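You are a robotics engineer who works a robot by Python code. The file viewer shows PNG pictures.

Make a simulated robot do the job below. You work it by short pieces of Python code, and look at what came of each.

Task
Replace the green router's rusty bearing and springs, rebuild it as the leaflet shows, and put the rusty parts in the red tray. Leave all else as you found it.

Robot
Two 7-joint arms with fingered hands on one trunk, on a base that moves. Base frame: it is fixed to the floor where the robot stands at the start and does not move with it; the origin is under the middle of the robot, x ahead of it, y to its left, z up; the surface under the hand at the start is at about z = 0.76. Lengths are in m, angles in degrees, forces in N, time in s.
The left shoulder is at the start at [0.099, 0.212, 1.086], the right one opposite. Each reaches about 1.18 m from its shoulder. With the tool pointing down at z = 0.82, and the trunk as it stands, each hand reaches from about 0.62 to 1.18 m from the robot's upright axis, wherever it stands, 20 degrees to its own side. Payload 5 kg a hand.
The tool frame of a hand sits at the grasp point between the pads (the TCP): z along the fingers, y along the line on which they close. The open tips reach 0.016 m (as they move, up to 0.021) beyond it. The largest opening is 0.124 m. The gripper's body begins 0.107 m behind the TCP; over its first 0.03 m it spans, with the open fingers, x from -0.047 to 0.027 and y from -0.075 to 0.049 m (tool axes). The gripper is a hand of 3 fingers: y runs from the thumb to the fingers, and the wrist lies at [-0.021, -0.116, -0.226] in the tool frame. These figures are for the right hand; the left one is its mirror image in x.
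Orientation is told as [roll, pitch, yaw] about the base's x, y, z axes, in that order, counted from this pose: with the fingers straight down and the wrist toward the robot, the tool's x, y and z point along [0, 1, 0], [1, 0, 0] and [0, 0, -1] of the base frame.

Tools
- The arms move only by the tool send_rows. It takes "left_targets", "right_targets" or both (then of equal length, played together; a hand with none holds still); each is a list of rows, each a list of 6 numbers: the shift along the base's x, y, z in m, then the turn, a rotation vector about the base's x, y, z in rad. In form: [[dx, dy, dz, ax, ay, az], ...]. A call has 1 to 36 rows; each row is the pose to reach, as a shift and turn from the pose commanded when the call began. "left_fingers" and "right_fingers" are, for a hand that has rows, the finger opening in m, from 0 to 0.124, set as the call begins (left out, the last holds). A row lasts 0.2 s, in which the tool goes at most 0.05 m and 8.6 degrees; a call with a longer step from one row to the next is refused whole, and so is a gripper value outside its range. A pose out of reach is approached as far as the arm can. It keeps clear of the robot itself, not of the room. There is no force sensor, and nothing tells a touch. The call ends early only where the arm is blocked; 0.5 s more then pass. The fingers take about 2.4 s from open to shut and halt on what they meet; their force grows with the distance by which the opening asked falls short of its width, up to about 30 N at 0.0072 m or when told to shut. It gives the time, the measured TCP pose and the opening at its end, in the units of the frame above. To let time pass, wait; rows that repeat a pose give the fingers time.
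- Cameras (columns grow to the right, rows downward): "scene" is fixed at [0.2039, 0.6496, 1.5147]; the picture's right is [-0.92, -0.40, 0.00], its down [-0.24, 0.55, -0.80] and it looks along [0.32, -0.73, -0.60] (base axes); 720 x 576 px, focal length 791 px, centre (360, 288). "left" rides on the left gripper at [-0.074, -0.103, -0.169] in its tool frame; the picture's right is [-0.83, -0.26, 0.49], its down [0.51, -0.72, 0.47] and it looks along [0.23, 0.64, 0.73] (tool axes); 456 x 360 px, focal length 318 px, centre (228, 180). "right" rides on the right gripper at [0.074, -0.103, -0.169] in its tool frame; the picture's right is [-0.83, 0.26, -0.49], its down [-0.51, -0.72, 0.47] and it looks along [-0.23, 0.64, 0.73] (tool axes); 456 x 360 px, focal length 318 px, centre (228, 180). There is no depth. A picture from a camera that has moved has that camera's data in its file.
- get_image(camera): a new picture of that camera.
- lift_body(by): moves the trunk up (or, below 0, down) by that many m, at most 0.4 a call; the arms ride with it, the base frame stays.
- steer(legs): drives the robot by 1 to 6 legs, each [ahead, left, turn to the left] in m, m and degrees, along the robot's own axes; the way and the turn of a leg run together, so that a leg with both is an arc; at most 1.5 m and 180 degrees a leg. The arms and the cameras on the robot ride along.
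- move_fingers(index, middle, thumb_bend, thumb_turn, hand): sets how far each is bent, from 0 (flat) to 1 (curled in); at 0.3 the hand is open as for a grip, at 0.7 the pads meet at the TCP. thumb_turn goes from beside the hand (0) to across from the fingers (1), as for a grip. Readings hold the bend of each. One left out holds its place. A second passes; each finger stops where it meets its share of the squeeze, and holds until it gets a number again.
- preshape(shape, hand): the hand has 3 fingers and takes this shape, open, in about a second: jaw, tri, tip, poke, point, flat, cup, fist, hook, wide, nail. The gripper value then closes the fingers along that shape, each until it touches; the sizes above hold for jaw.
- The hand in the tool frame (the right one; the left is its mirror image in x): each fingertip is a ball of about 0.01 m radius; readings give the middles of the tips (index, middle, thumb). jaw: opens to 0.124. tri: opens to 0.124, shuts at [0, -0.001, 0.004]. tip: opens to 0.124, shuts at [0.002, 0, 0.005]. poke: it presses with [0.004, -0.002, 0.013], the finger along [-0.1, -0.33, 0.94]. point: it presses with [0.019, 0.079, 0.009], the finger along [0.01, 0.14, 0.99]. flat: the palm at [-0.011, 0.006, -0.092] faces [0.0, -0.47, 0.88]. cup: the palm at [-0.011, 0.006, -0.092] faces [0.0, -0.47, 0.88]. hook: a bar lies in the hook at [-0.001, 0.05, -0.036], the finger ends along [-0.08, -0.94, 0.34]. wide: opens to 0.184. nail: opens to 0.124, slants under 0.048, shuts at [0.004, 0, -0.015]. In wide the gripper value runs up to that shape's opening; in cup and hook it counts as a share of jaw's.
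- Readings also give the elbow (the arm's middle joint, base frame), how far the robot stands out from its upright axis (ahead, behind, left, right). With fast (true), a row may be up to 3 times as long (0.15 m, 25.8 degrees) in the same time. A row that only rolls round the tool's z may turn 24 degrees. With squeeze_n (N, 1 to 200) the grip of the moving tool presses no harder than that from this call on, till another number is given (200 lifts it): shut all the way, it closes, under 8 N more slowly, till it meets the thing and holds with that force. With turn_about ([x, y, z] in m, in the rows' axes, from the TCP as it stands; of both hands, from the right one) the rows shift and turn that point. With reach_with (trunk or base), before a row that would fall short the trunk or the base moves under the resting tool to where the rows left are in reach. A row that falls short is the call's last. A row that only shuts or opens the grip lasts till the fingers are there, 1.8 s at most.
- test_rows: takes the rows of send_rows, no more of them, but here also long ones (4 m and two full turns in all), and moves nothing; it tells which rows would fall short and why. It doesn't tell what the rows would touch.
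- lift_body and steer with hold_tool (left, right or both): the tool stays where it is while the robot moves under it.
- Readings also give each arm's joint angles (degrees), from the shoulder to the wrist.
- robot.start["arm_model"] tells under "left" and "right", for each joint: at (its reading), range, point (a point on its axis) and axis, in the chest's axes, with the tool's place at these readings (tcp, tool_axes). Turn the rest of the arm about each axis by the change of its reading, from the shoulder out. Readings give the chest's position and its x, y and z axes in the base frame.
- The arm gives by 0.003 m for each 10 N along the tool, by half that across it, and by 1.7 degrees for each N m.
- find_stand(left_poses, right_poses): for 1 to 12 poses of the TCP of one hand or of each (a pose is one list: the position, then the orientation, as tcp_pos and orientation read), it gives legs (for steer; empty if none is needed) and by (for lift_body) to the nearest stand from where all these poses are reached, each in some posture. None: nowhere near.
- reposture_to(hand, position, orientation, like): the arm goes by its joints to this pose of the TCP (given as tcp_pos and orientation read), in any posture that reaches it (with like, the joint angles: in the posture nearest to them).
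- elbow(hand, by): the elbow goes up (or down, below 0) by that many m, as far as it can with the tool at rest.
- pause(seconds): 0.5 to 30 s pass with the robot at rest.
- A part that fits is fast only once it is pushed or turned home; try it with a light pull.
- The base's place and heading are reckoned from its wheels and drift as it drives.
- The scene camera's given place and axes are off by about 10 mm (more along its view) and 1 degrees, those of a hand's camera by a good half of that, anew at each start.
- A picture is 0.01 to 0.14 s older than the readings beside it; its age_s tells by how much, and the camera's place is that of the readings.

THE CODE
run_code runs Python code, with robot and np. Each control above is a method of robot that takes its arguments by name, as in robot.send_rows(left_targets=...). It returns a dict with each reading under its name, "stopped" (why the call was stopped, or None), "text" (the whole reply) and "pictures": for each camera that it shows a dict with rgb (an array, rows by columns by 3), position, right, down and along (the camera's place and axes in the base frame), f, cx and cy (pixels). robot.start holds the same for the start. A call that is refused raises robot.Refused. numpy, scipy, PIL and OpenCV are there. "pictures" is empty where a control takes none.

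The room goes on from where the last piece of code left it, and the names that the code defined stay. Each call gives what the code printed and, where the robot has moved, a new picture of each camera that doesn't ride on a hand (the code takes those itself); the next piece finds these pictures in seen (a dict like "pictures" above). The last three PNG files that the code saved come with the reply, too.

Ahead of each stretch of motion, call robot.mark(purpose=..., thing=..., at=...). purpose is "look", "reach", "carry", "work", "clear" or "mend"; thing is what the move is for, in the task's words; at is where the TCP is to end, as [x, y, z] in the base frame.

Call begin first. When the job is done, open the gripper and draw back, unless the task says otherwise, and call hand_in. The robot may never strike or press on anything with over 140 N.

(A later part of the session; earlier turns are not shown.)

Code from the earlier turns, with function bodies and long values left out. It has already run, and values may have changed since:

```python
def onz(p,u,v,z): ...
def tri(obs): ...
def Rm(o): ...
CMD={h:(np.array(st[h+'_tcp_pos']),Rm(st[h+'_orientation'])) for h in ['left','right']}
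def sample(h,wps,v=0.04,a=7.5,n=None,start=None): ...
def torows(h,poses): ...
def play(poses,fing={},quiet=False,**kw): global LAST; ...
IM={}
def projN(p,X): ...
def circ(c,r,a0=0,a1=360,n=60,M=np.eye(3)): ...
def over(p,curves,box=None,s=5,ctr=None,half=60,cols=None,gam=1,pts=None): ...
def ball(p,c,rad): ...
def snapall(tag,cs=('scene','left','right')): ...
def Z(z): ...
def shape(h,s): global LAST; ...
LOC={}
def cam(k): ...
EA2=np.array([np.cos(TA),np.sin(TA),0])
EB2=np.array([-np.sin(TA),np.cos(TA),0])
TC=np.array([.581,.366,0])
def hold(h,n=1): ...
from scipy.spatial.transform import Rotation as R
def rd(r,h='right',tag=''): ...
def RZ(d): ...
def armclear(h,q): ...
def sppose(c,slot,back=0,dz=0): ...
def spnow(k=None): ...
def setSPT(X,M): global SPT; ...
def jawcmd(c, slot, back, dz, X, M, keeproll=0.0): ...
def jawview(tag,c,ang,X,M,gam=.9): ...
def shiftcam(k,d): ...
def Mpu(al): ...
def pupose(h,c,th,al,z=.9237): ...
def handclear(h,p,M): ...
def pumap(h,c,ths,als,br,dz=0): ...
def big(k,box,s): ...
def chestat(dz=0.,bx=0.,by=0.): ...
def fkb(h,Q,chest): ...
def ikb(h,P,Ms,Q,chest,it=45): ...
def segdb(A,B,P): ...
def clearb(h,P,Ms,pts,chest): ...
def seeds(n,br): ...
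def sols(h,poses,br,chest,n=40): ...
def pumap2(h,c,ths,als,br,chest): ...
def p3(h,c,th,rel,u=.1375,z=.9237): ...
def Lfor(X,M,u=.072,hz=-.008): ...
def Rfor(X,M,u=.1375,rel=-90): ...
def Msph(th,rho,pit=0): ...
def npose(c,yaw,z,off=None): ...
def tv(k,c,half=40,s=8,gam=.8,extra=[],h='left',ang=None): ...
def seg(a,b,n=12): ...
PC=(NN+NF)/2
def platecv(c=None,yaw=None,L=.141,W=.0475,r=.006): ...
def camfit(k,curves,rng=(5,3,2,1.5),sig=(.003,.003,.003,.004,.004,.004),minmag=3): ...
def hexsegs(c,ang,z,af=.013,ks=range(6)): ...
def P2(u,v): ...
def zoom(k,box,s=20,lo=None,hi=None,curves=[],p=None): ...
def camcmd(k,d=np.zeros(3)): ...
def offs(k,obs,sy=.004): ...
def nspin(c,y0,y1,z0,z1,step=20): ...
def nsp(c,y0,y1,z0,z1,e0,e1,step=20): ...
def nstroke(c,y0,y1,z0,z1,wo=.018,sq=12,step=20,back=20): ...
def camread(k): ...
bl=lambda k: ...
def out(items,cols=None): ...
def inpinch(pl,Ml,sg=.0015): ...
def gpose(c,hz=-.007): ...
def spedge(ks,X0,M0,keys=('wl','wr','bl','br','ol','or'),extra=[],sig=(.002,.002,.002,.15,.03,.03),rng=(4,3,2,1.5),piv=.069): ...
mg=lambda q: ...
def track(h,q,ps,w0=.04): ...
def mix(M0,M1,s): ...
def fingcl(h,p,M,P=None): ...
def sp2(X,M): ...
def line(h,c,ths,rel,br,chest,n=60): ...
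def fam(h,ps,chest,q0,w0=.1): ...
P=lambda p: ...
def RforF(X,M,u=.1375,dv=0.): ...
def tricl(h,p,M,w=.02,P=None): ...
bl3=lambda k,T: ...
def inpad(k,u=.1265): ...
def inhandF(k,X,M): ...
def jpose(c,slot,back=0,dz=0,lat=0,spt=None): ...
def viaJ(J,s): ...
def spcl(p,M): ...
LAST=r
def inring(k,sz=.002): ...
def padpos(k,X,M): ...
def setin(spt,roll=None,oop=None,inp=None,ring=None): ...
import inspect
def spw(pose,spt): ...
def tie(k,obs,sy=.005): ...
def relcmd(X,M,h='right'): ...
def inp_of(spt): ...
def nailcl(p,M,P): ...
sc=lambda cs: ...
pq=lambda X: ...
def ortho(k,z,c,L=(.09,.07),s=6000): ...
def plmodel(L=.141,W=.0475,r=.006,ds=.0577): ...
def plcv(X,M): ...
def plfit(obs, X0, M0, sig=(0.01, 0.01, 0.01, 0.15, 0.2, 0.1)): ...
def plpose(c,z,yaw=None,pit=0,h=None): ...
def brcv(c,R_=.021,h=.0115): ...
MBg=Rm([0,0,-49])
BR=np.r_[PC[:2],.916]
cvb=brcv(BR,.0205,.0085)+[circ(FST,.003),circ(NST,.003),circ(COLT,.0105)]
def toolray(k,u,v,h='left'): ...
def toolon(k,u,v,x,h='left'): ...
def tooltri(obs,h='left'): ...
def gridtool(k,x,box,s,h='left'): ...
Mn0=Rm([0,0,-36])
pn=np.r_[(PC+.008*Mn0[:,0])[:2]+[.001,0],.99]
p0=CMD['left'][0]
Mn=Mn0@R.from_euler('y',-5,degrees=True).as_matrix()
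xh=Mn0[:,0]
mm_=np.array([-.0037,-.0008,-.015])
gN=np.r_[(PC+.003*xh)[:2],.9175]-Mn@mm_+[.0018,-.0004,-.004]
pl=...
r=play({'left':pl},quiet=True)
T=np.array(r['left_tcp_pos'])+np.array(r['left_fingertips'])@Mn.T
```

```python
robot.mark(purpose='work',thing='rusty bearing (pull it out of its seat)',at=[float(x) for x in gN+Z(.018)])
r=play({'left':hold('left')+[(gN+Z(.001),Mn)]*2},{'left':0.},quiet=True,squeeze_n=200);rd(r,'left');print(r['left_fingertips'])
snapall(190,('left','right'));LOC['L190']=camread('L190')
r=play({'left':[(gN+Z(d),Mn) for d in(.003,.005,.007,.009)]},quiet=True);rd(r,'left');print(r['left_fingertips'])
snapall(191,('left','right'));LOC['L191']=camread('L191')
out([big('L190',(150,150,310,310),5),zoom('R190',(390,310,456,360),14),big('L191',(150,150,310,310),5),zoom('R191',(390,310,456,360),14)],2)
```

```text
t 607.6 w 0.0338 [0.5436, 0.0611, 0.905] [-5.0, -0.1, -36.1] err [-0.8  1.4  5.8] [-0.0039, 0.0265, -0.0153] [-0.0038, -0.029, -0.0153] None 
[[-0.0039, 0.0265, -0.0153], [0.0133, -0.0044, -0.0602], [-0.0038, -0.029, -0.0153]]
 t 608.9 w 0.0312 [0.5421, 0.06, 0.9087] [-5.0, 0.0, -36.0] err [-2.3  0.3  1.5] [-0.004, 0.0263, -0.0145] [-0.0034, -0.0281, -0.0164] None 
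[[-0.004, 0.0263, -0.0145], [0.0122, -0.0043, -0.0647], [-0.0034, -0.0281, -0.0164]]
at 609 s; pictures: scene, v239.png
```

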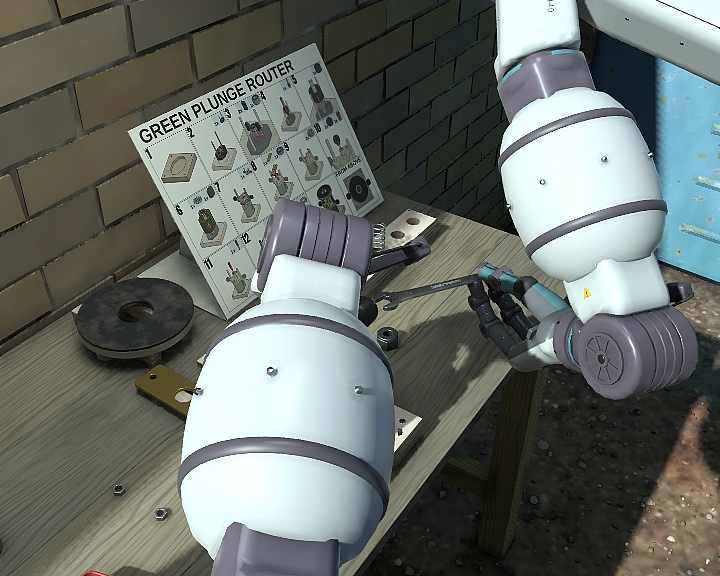

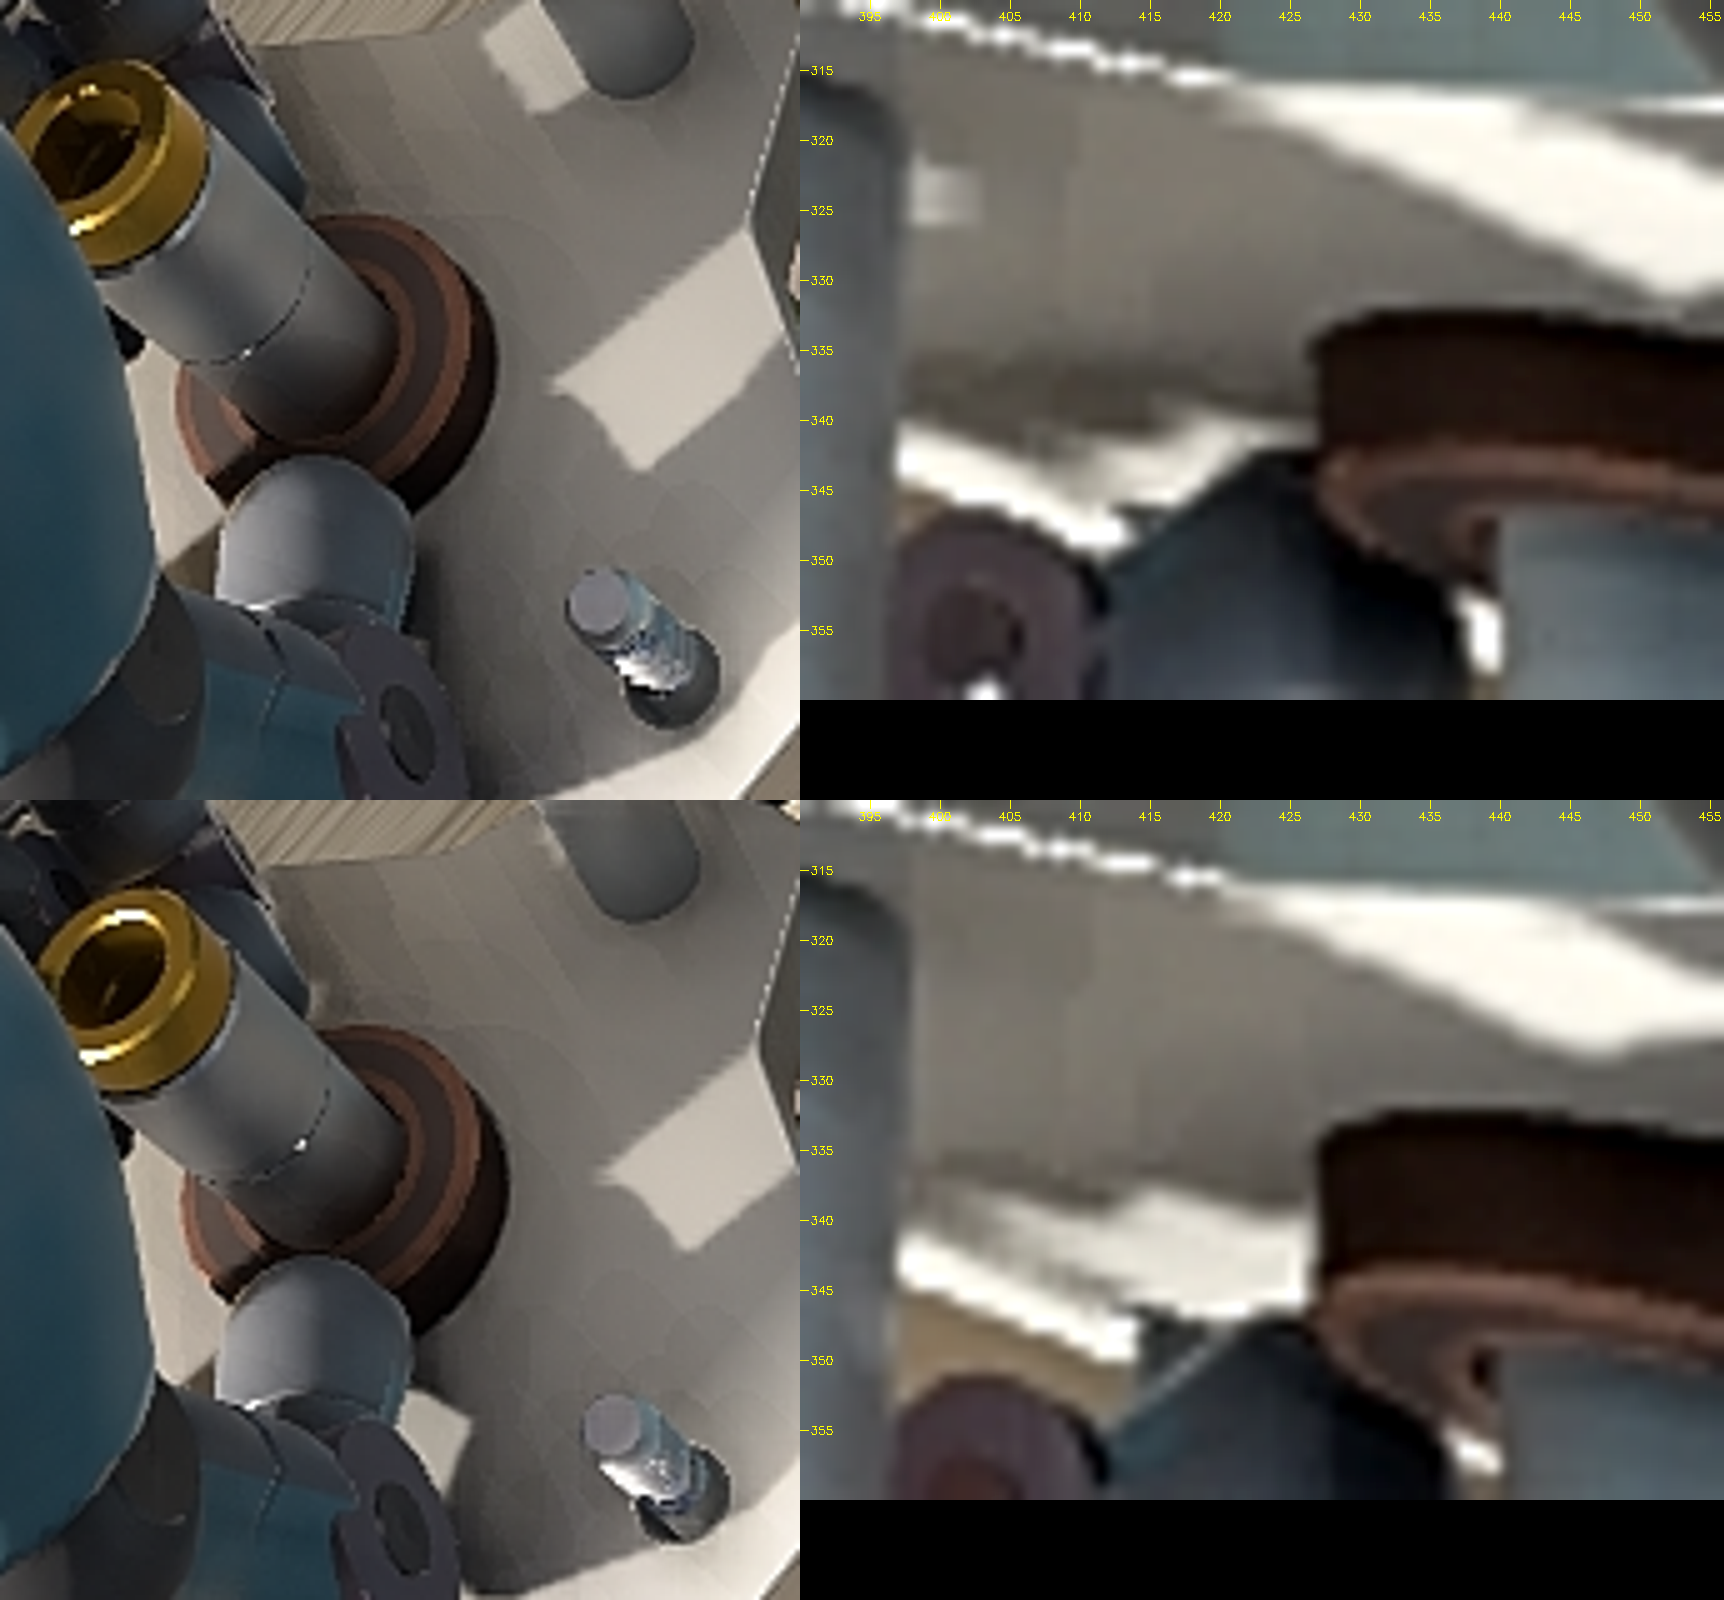

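```python
r=play({'left':[(gN+Z(d),Mn) for d in(.011,.013,.015,.018,.021)]},quiet=True);rd(r,'left');print(r['left_fingertips'])
snapall(192,('left','right'));LOC['L192']=camread('L192')
out([big('L192',(150,150,310,310),6),zoom('R192',(390,310,456,360),14)],2)
```

```text
t 610.4 w 0.0302 [0.5429, 0.0588, 0.9231] [-5.0, 0.0, -36.0] err [-1.5 -0.9  3.9] [-0.0041, 0.0245, -0.014] [-0.0034, -0.0281, -0.0164] None 
[[-0.0041, 0.0245, -0.014], [0.0122, -0.0032, -0.0713], [-0.0034, -0.0281, -0.0164]]
at 610 s; pictures: scene, v240.png
```

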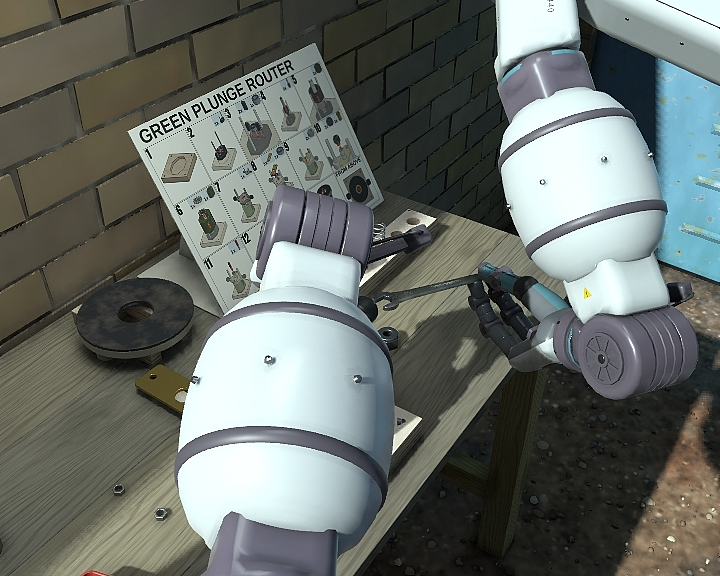

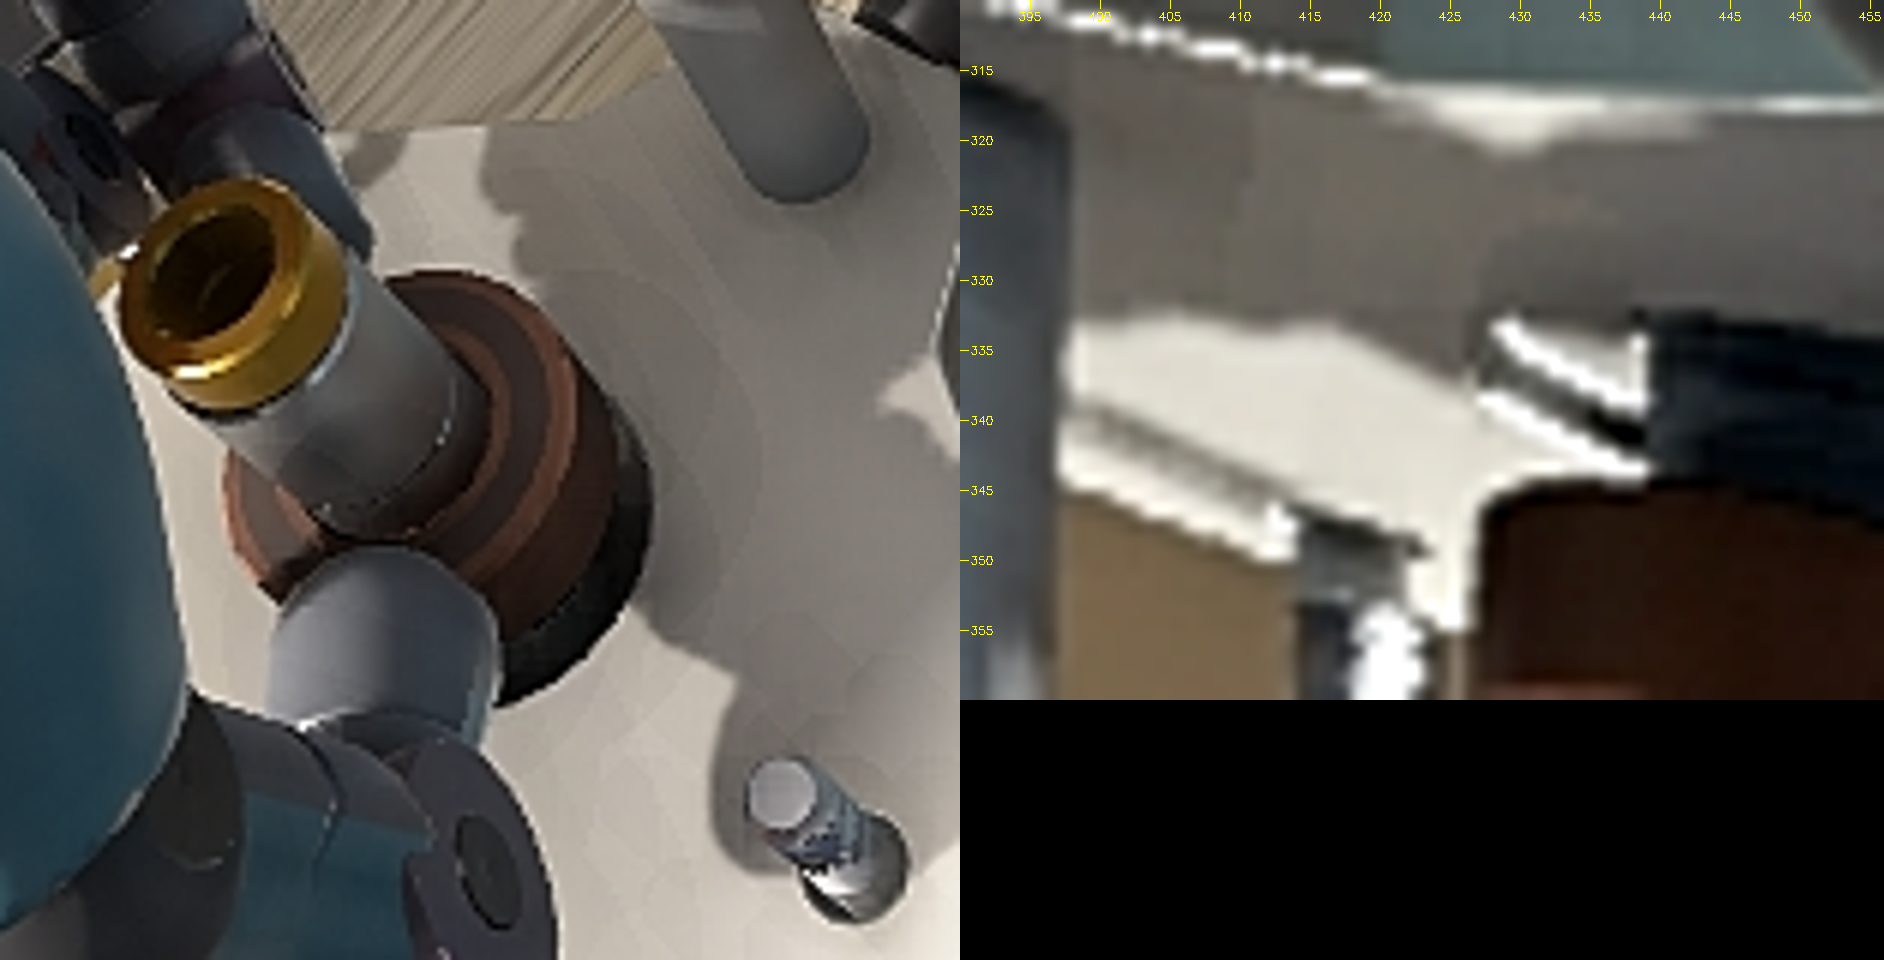

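```python
print(TC)
best=[]
for k in IM:
    if k[0] in 'LR' and k[1:].isdigit() and int(k[1:])>20:
        try:
            c=cam(k);d=np.r_[TC[:2],.77]-c['position'];uv=projN(c,np.r_[TC[:2],.77])
            if d@c['along']>0 and 20<uv[0]<436 and 20<uv[1]<340: best.append((round(np.linalg.norm(d),2),k,uv.round(0).tolist()))
        except Exception as e: pass
print(sorted(best)[:25])
```

```text
[0.581 0.366 0.   ]
[(np.float64(0.24), 'L30', [226.0, 293.0]), (np.float64(0.24), 'L31', [225.0, 294.0]), (np.float64(0.25), 'L34', [212.0, 254.0]), (np.float64(0.47), 'R100', [274.0, 54.0]), (np.float64(0.47), 'R101', [276.0, 51.0]), (np.float64(0.48), 'R102', [273.0, 58.0]), (np.float64(0.48), 'R99', [263.0, 70.0]), (np.float64(0.5), 'R148', [245.0, 31.0]), (np.float64(0.51), 'R103', [298.0, 68.0]), (np.float64(0.51), 'R106', [324.0, 100.0]), (np.float64(0.51), 'R107', [331.0, 91.0]), (np.float64(0.51), 'R108', [331.0, 91.0]), (np.float64(0.51), 'R109', [331.0, 91.0]), (np.float64(0.51), 'R110', [324.0, 97.0]), (np.float64(0.52), 'R111', [316.0, 104.0]), (np.float64(0.52), 'R43', [103.0, 87.0]), (np.float64(0.52), 'R51', [103.0, 86.0]), (np.float64(0.52), 'R52', [99.0, 85.0]), (np.float64(0.52), 'R56', [90.0, 83.0]), (np.float64(0.52), 'R57', [90.0, 83.0]), (np.float64(0.52), 'R58', [90.0, 82.0]), (np.float64(0.52), 'R59', [88.0, 83.0]), (np.float64(0.52), 'R60', [100.0, 84.0]), (np.float64(0.52), 'R61', [97.0, 87.0]), (np.float64(0.52), 'R63', [98.0, 87.0])]
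at 610 s; pictures: none, as the robot has not moved
```

```python
def trayrim(z=.786): return np.array([TC+Z(z)+a*EA2+b*EB2 for a,b in((-.0635,-.052),(.0635,-.052),(.0635,.052),(-.0635,.052),(-.0635,-.052))])
ks=[k for k in IM if k[0]=='L' and k[1:].isdigit() and 30<=int(k[1:])<=40];print(ks)
out([over(cam('L34'),[trayrim()],box=(0,0,456,360),s=2),over(cam('R148'),[trayrim()],box=(190,0,310,80),s=8),over(cam('R109'),[trayrim()],box=(280,45,400,140),s=8),over(cam('R160'),[trayrim()],box=(0,0,456,360),s=2)],2)
```

```text
['L30', 'L31', 'L32', 'L33', 'L34', 'L35', 'L36', 'L37', 'L38', 'L39', 'L40']
at 610 s; pictures: v241.png
```

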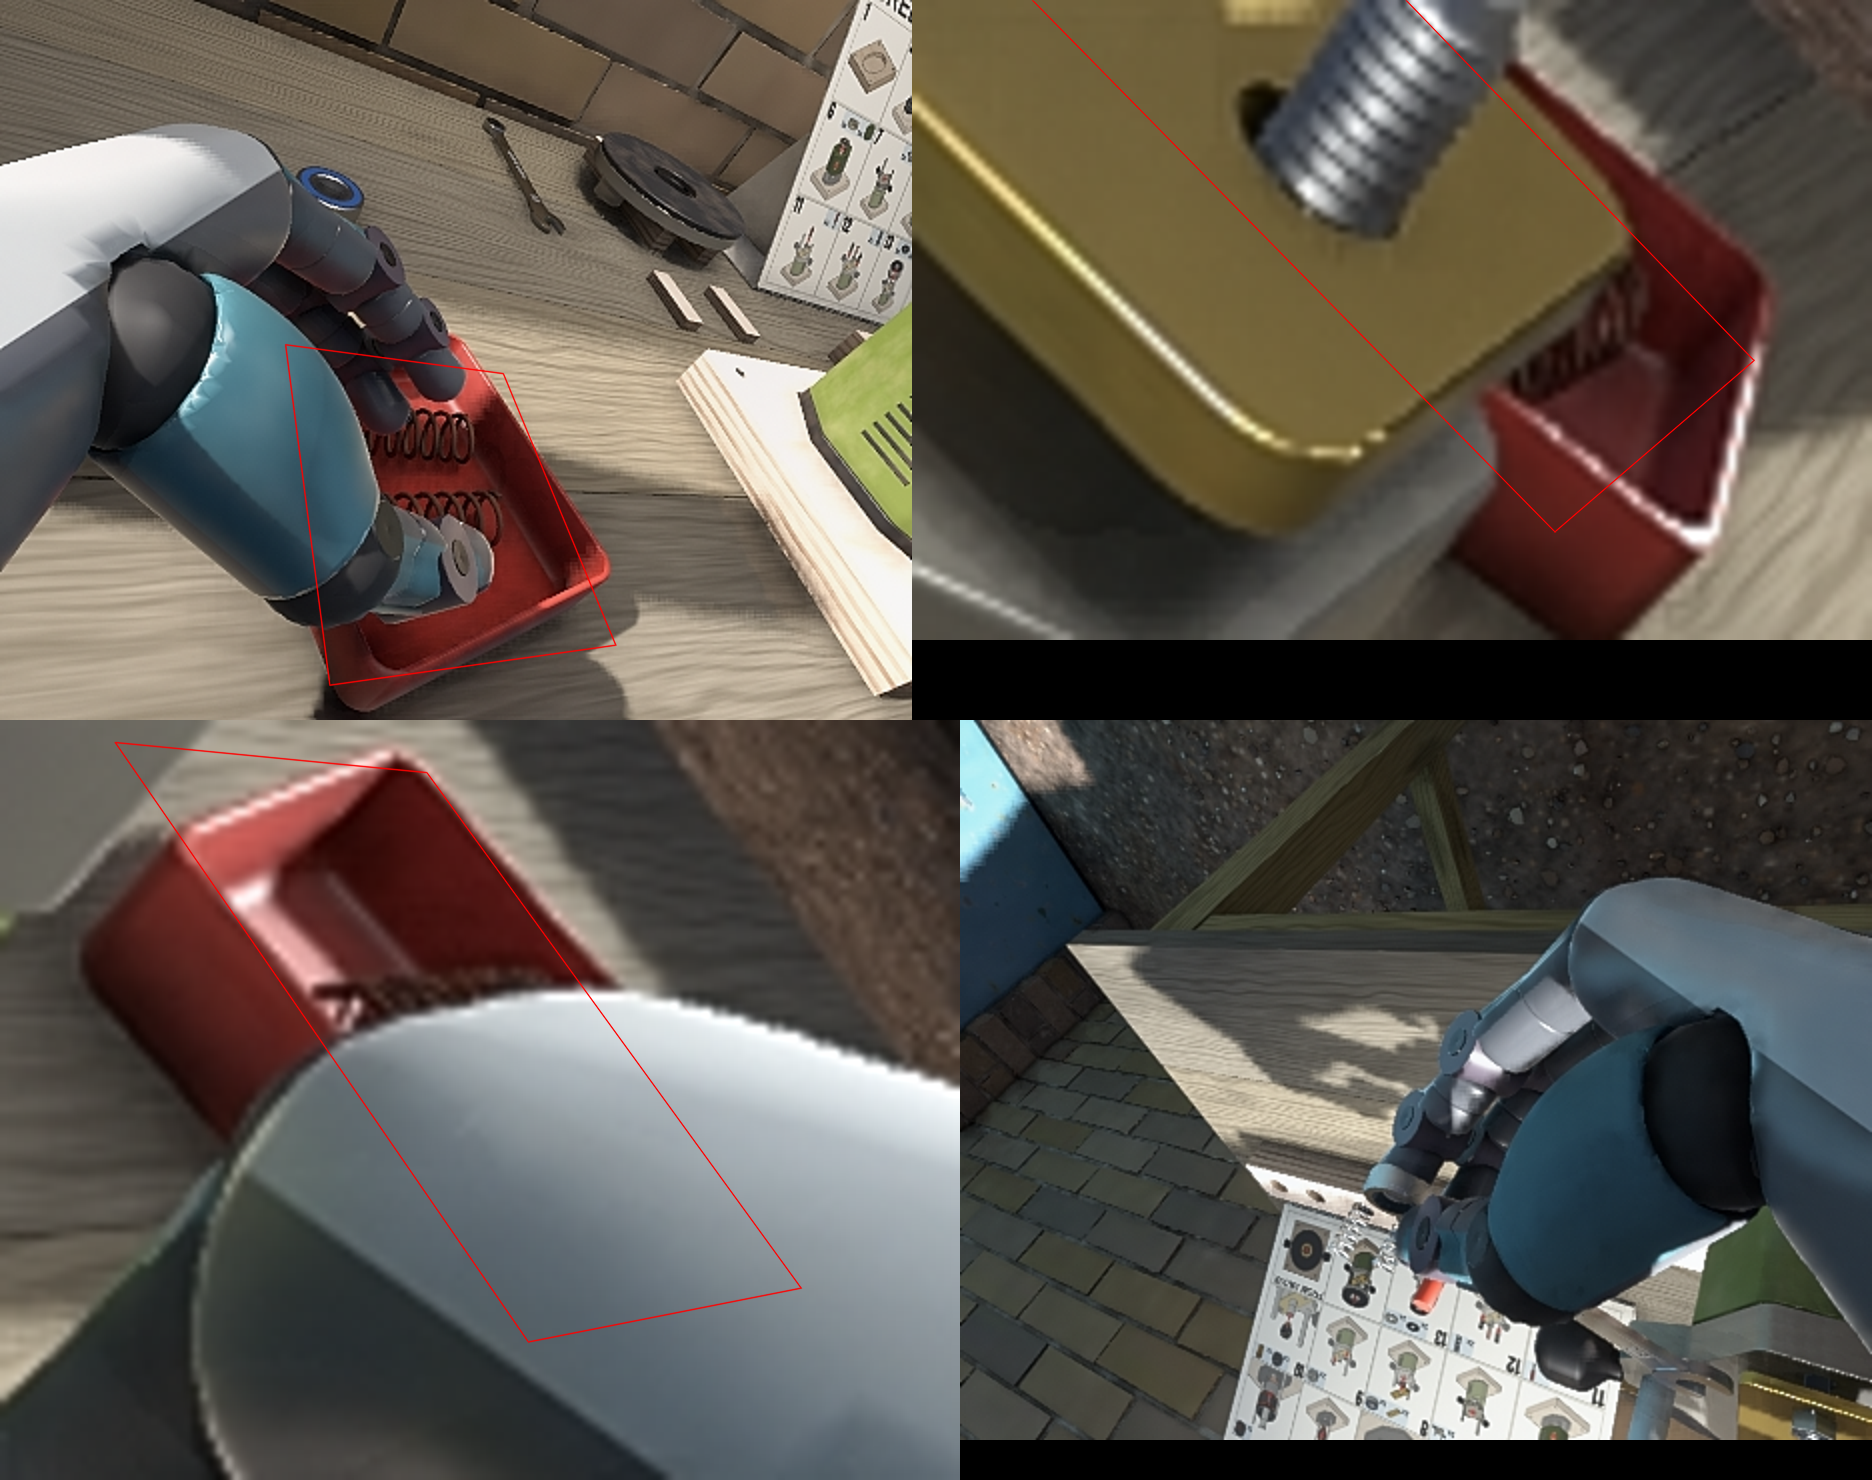

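```python
cs=[onz(cam('L34'),*p,.786) for p in((306,289),(180,358),(231,167))];print(np.round(cs,4))
e1=cs[2]-cs[0];e2=cs[1]-cs[0];print(np.linalg.norm(e1),np.linalg.norm(e2),np.degrees(np.arctan2(e1[1],e1[0])),np.degrees(np.arctan2(e2[1],e2[0])))
TYAW=np.degrees(np.arctan2(e1[1],e1[0]));TCm=cs[0]+(e1+e2)/2;print(TCm)
for p in((233,207),(236,228),(247,250),(250,270),(190,225),(200,255)): print(((onz(cam('L34'),*p,.774)-TCm)@RZ(TYAW)).round(3))
print('R148',[onz(cam('R148'),*p,.786).round(3) for p in((289.5,68),(298,35))], 'R109',[onz(cam('R109'),*p,.786).round(3) for p in((329.5,48.5),(303,59))])
```

```text
[[0.5326 0.3087 0.786 ]
 [0.5163 0.4211 0.786 ]
 [0.6617 0.3171 0.786 ]]
0.12935799867604625 0.11354504091825368 3.7220464304296272 98.26284498910421
[0.589  0.3691 0.786 ]
[ 0.031 -0.044 -0.012]
[ 0.009 -0.035 -0.012]
[-0.013 -0.034 -0.012]
[-0.03  -0.026 -0.012]
[ 0.018  0.007 -0.012]
[-0.008  0.01  -0.012]
R148 [array([0.66 , 0.338, 0.786]), array([0.648, 0.444, 0.786])] R109 [array([0.519, 0.422, 0.786]), array([0.531, 0.323, 0.786])]
at 610 s; pictures: none, as the robot has not moved
```

```python
TCm=np.r_[.589,.375,0];TYAW=6.5
robot.mark(purpose='carry',thing='rusty bearing off the spindle, to the red tray',at=[.555,.392,.787])
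r=play({'left':[(gN+Z(d),Mn) for d in(.028,.038,.049,.06,.071,.08)]},quiet=True);rd(r,'left');print(r['left_fingertips'])
snapall(193,('left',));LOC['L193']=camread('L193')
out([big('L192',(160,160,290,290),7),big('L193',(160,160,290,290),7)],2)
```

```text
t 612.0 w 0.0299 [0.5432, 0.059, 0.9808] [-5.0, 0.0, -36.0] err [-1.2 -0.7  2.6] [-0.0041, 0.0245, -0.014] [-0.0032, -0.0278, -0.0155] None 
[[-0.0041, 0.0245, -0.014], [0.0122, -0.0032, -0.0713], [-0.0032, -0.0278, -0.0155]]
at 612 s; pictures: scene, v242.png
```

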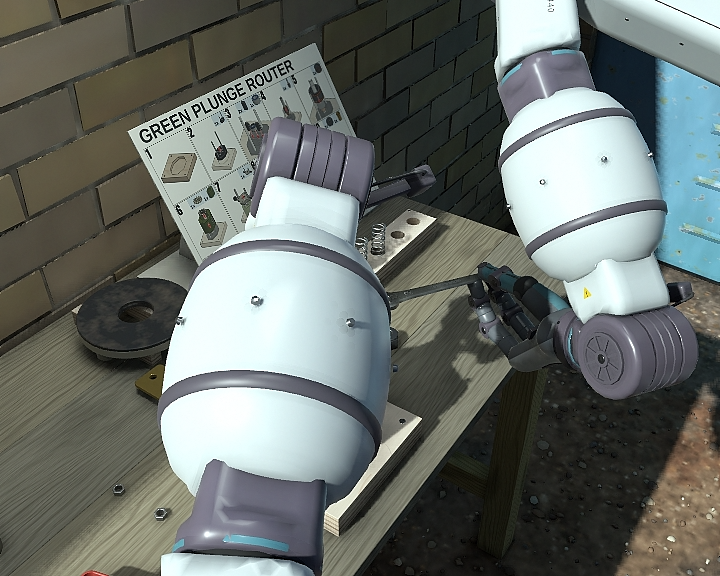

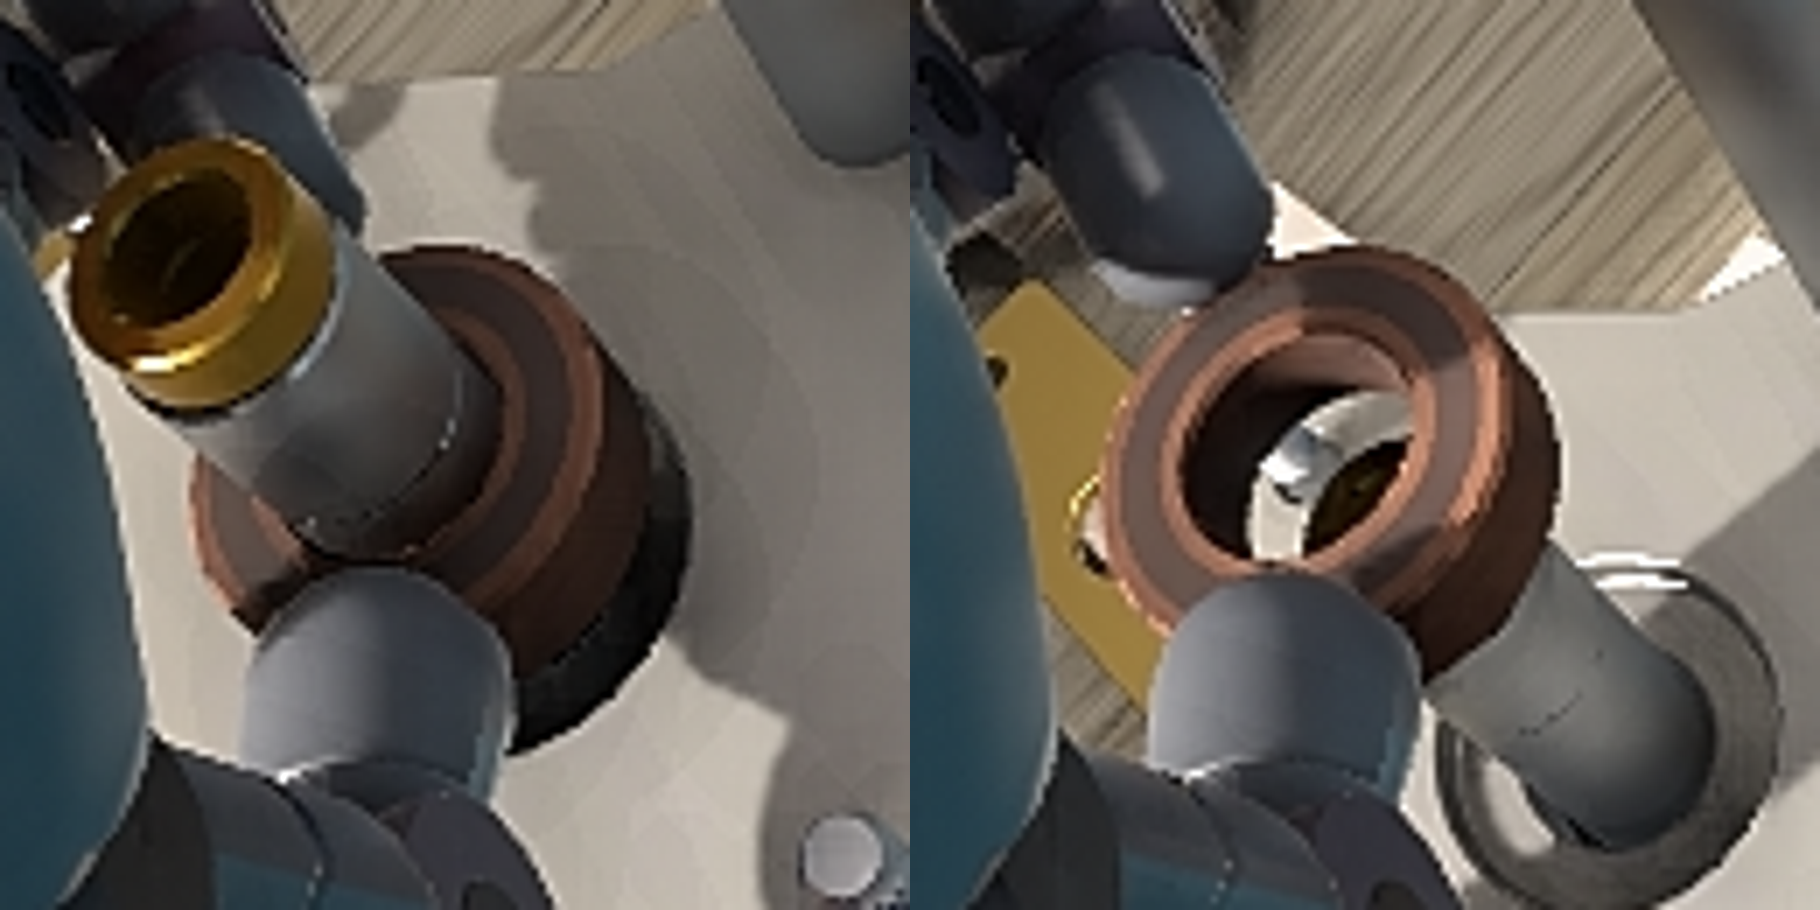

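```python
bt=toolon('L193',215.7,224.3,-.0075);print(bt)
o,d=toolray('L193',215.7,224.3);bt=o+d*(-.0018-o[1])/d[1];print(bt.round(4))
Mtr=Rm([0,0,-55])@R.from_euler('y',-3,degrees=True).as_matrix()
tb=TCm+RZ(TYAW)@[-.036,.018,0];gT=np.r_[(tb-Mtr@bt)[:2],.815]
p0=CMD['left'][0]
wps=[(p0+Z(.045),Mn),(p0+[-.005,.06,.055],Mn),(np.r_[.54,.21,1.0],mix(Mn,Mtr,.4)),(np.r_[gT[:2]-[0,.03],.89],Mtr),(gT,Mtr,.03)]
pl=sample('left',wps,v=.045,a=8)
trL=track('left',np.array(LAST['left_joint angles']),pl)
print([round(tricl('left',*p,w=.04),3) for p in pl],[round(armclear('left',q),3) for q,e in trL],trL[-1])
r=robot.test_rows(left_targets=torows('left',pl+[(gT-Z(.035),Mtr)]));print(r['text'].split('fingertips at')[0][:400])
```

```text
[-0.0075 -0.0024 -0.0091]
[-0.0071 -0.0018 -0.0082]
[np.float64(0.033), np.float64(0.027), np.float64(0.022), np.float64(0.014), np.float64(0.045), np.float64(0.06), np.float64(0.063), np.float64(0.083), np.float64(0.104), np.float64(0.122), np.float64(0.133), np.float64(0.148), np.float64(0.156)] [np.float64(0.068), np.float64(0.081), np.float64(0.083), np.float64(0.079), np.float64(0.089), np.float64(0.102), np.float64(0.122), np.float64(0.125), np.float64(0.138), np.float64(0.15), np.float64(0.141), np.float64(0.115), np.float64(0.103)] (array([ 84.5346,  73.5118, -59.8501, 101.3758, 102.6043, -55.9964, -36.5381]), np.float64(1.6653345369377348e-16))
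every row is in reach
left
at 612 s; pictures: scene
```

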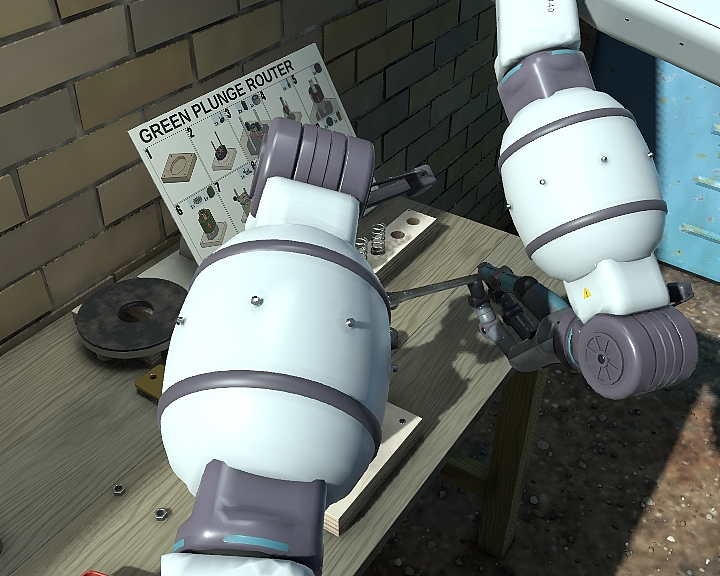

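```python
r=play({'left':pl},quiet=True);rd(r,'left');print(r['left_fingertips'])
snapall(194);LOC['L194']=camread('L194')
def trayrim(z=.786): return np.array([TCm+Z(z)+RZ(TYAW)@[a,b,0] for a,b in((-.0645,-.0535),(.0645,-.0535),(.0645,.0535),(-.0645,.0535),(-.0645,-.0535))])
bc=np.array(r['left_tcp_pos'])+Mtr@bt
out([over(cam('L194'),[trayrim(),circ(np.r_[bc[:2],.763],.0205),circ(bc,.0205)],box=(100,100,380,360),s=5),zoom('S194',(280,300,380,400),8)],2)
```

```text
t 615.1 w 0.0299 [0.5561, 0.3899, 0.815] [-2.9, 0.3, -54.9] err [-1.6 -1.3  0. ] [-0.0041, 0.0245, -0.014] [-0.0032, -0.0278, -0.0155] None 
[[-0.0041, 0.0245, -0.014], [0.0122, -0.0032, -0.0713], [-0.0032, -0.0278, -0.0155]]
at 615 s; pictures: scene, v243.png
```

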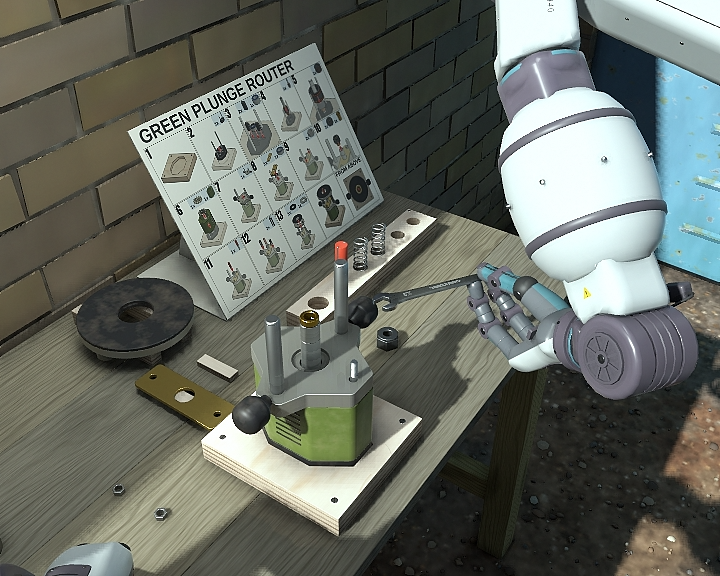

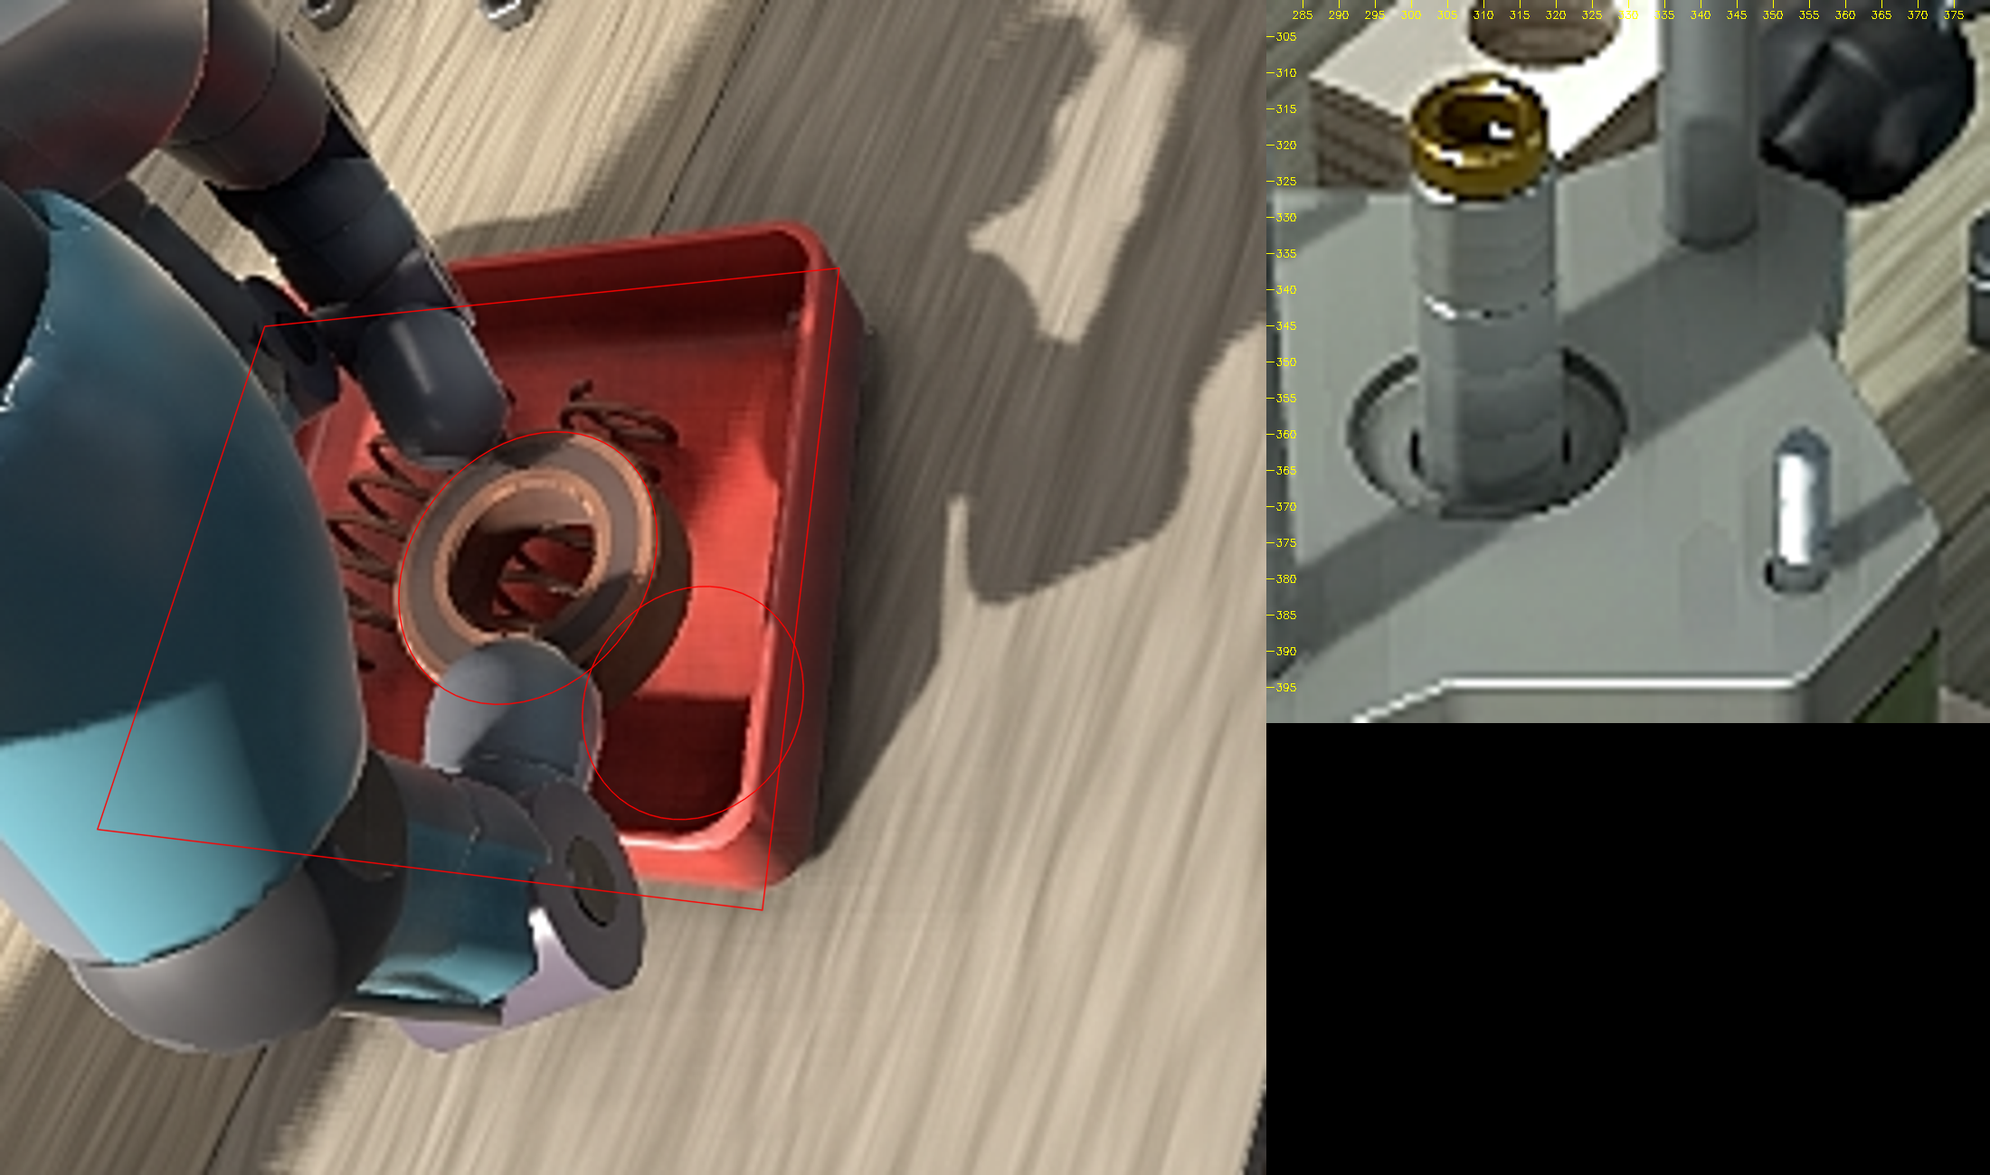

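```python
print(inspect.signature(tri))
def tri2(obs):
    A=np.zeros((3,3));b=np.zeros(3)
    for k,u,v in obs:
        c=cam(k);d=onz(c,u,v,c['position'][2]-.1)-c['position'];d/=np.linalg.norm(d);P=np.eye(3)-np.outer(d,d);A+=P;b+=P@c['position']
    X=np.linalg.solve(A,b);print(X.round(4),[(projN(cam(k),X)-[u,v]).round(1).tolist() for k,u,v in obs]);return X
c1=tri2([('L34',306,289),('L194',265.5,143.8),('R109',303,59)]);c2=tri2([('L34',180,358),('L194',251.6,271),('R109',329.5,48.5)])
print('bottom corners',onz(cam('L194'),273.6,166,.761),onz(cam('L194'),263.5,273,.761))
print('spring pts',[onz(cam('L194'),*p,.774).round(4) for p in((235,186),(232,196),(222,208),(214,222),(200,222))], bc)
```

```text
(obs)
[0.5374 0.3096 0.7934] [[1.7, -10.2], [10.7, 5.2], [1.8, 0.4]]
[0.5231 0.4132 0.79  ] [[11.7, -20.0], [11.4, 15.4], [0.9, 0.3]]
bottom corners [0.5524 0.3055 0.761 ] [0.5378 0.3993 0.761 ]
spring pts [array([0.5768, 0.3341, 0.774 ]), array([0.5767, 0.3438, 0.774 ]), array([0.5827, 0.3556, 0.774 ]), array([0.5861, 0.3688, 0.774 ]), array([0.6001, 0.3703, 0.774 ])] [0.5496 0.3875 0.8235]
at 615 s; pictures: none, as the robot has not moved
```

```python
for z in(.786,.792,.798): print(z,onz(cam('L194'),265.5,143.8,z).round(4),onz(cam('L194'),251.6,271,z).round(4),onz(cam('R109'),303,59,z).round(4),onz(cam('R109'),329.5,48.5,z).round(4),onz(cam('L34'),306,289,z).round(4))
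print([k for k in IM if k[0]=='S'][:8])
tb=np.r_[.564,.380,.763]
S0=robot.start['pictures']['scene']['rgb'];IM['S_0']={'rgb':S0}
out([big('S_0',(70,550,130,576),12),big('S177',(70,550,130,576),12),big('S158',(70,550,130,576),12),big('S191',(70,550,130,576),12) if 'S191' in IM else big('S188',(70,550,130,576),12),over(cam('L194'),[circ(tb,.0205)],box=(150,130,290,290),s=5)],2)
```

```text
0.786 [0.5522 0.299  0.786 ] [0.5355 0.4045 0.786 ] [0.5307 0.3231 0.786 ] [0.5191 0.4224 0.786 ] [0.5326 0.3087 0.786 ]
0.792 [0.5488 0.3033 0.792 ] [0.5326 0.4056 0.792 ] [0.5352 0.3093 0.792 ] [0.524  0.4053 0.792 ] [0.5309 0.3153 0.792 ]
0.798 [0.5453 0.3077 0.798 ] [0.5296 0.4068 0.798 ] [0.5398 0.2955 0.798 ] [0.5289 0.3882 0.798 ] [0.5293 0.3218 0.798 ]
['S3', 'S0', 'S4', 'S5', 'S6', 'S7', 'S8', 'S9']
at 615 s; pictures: v244.png
```

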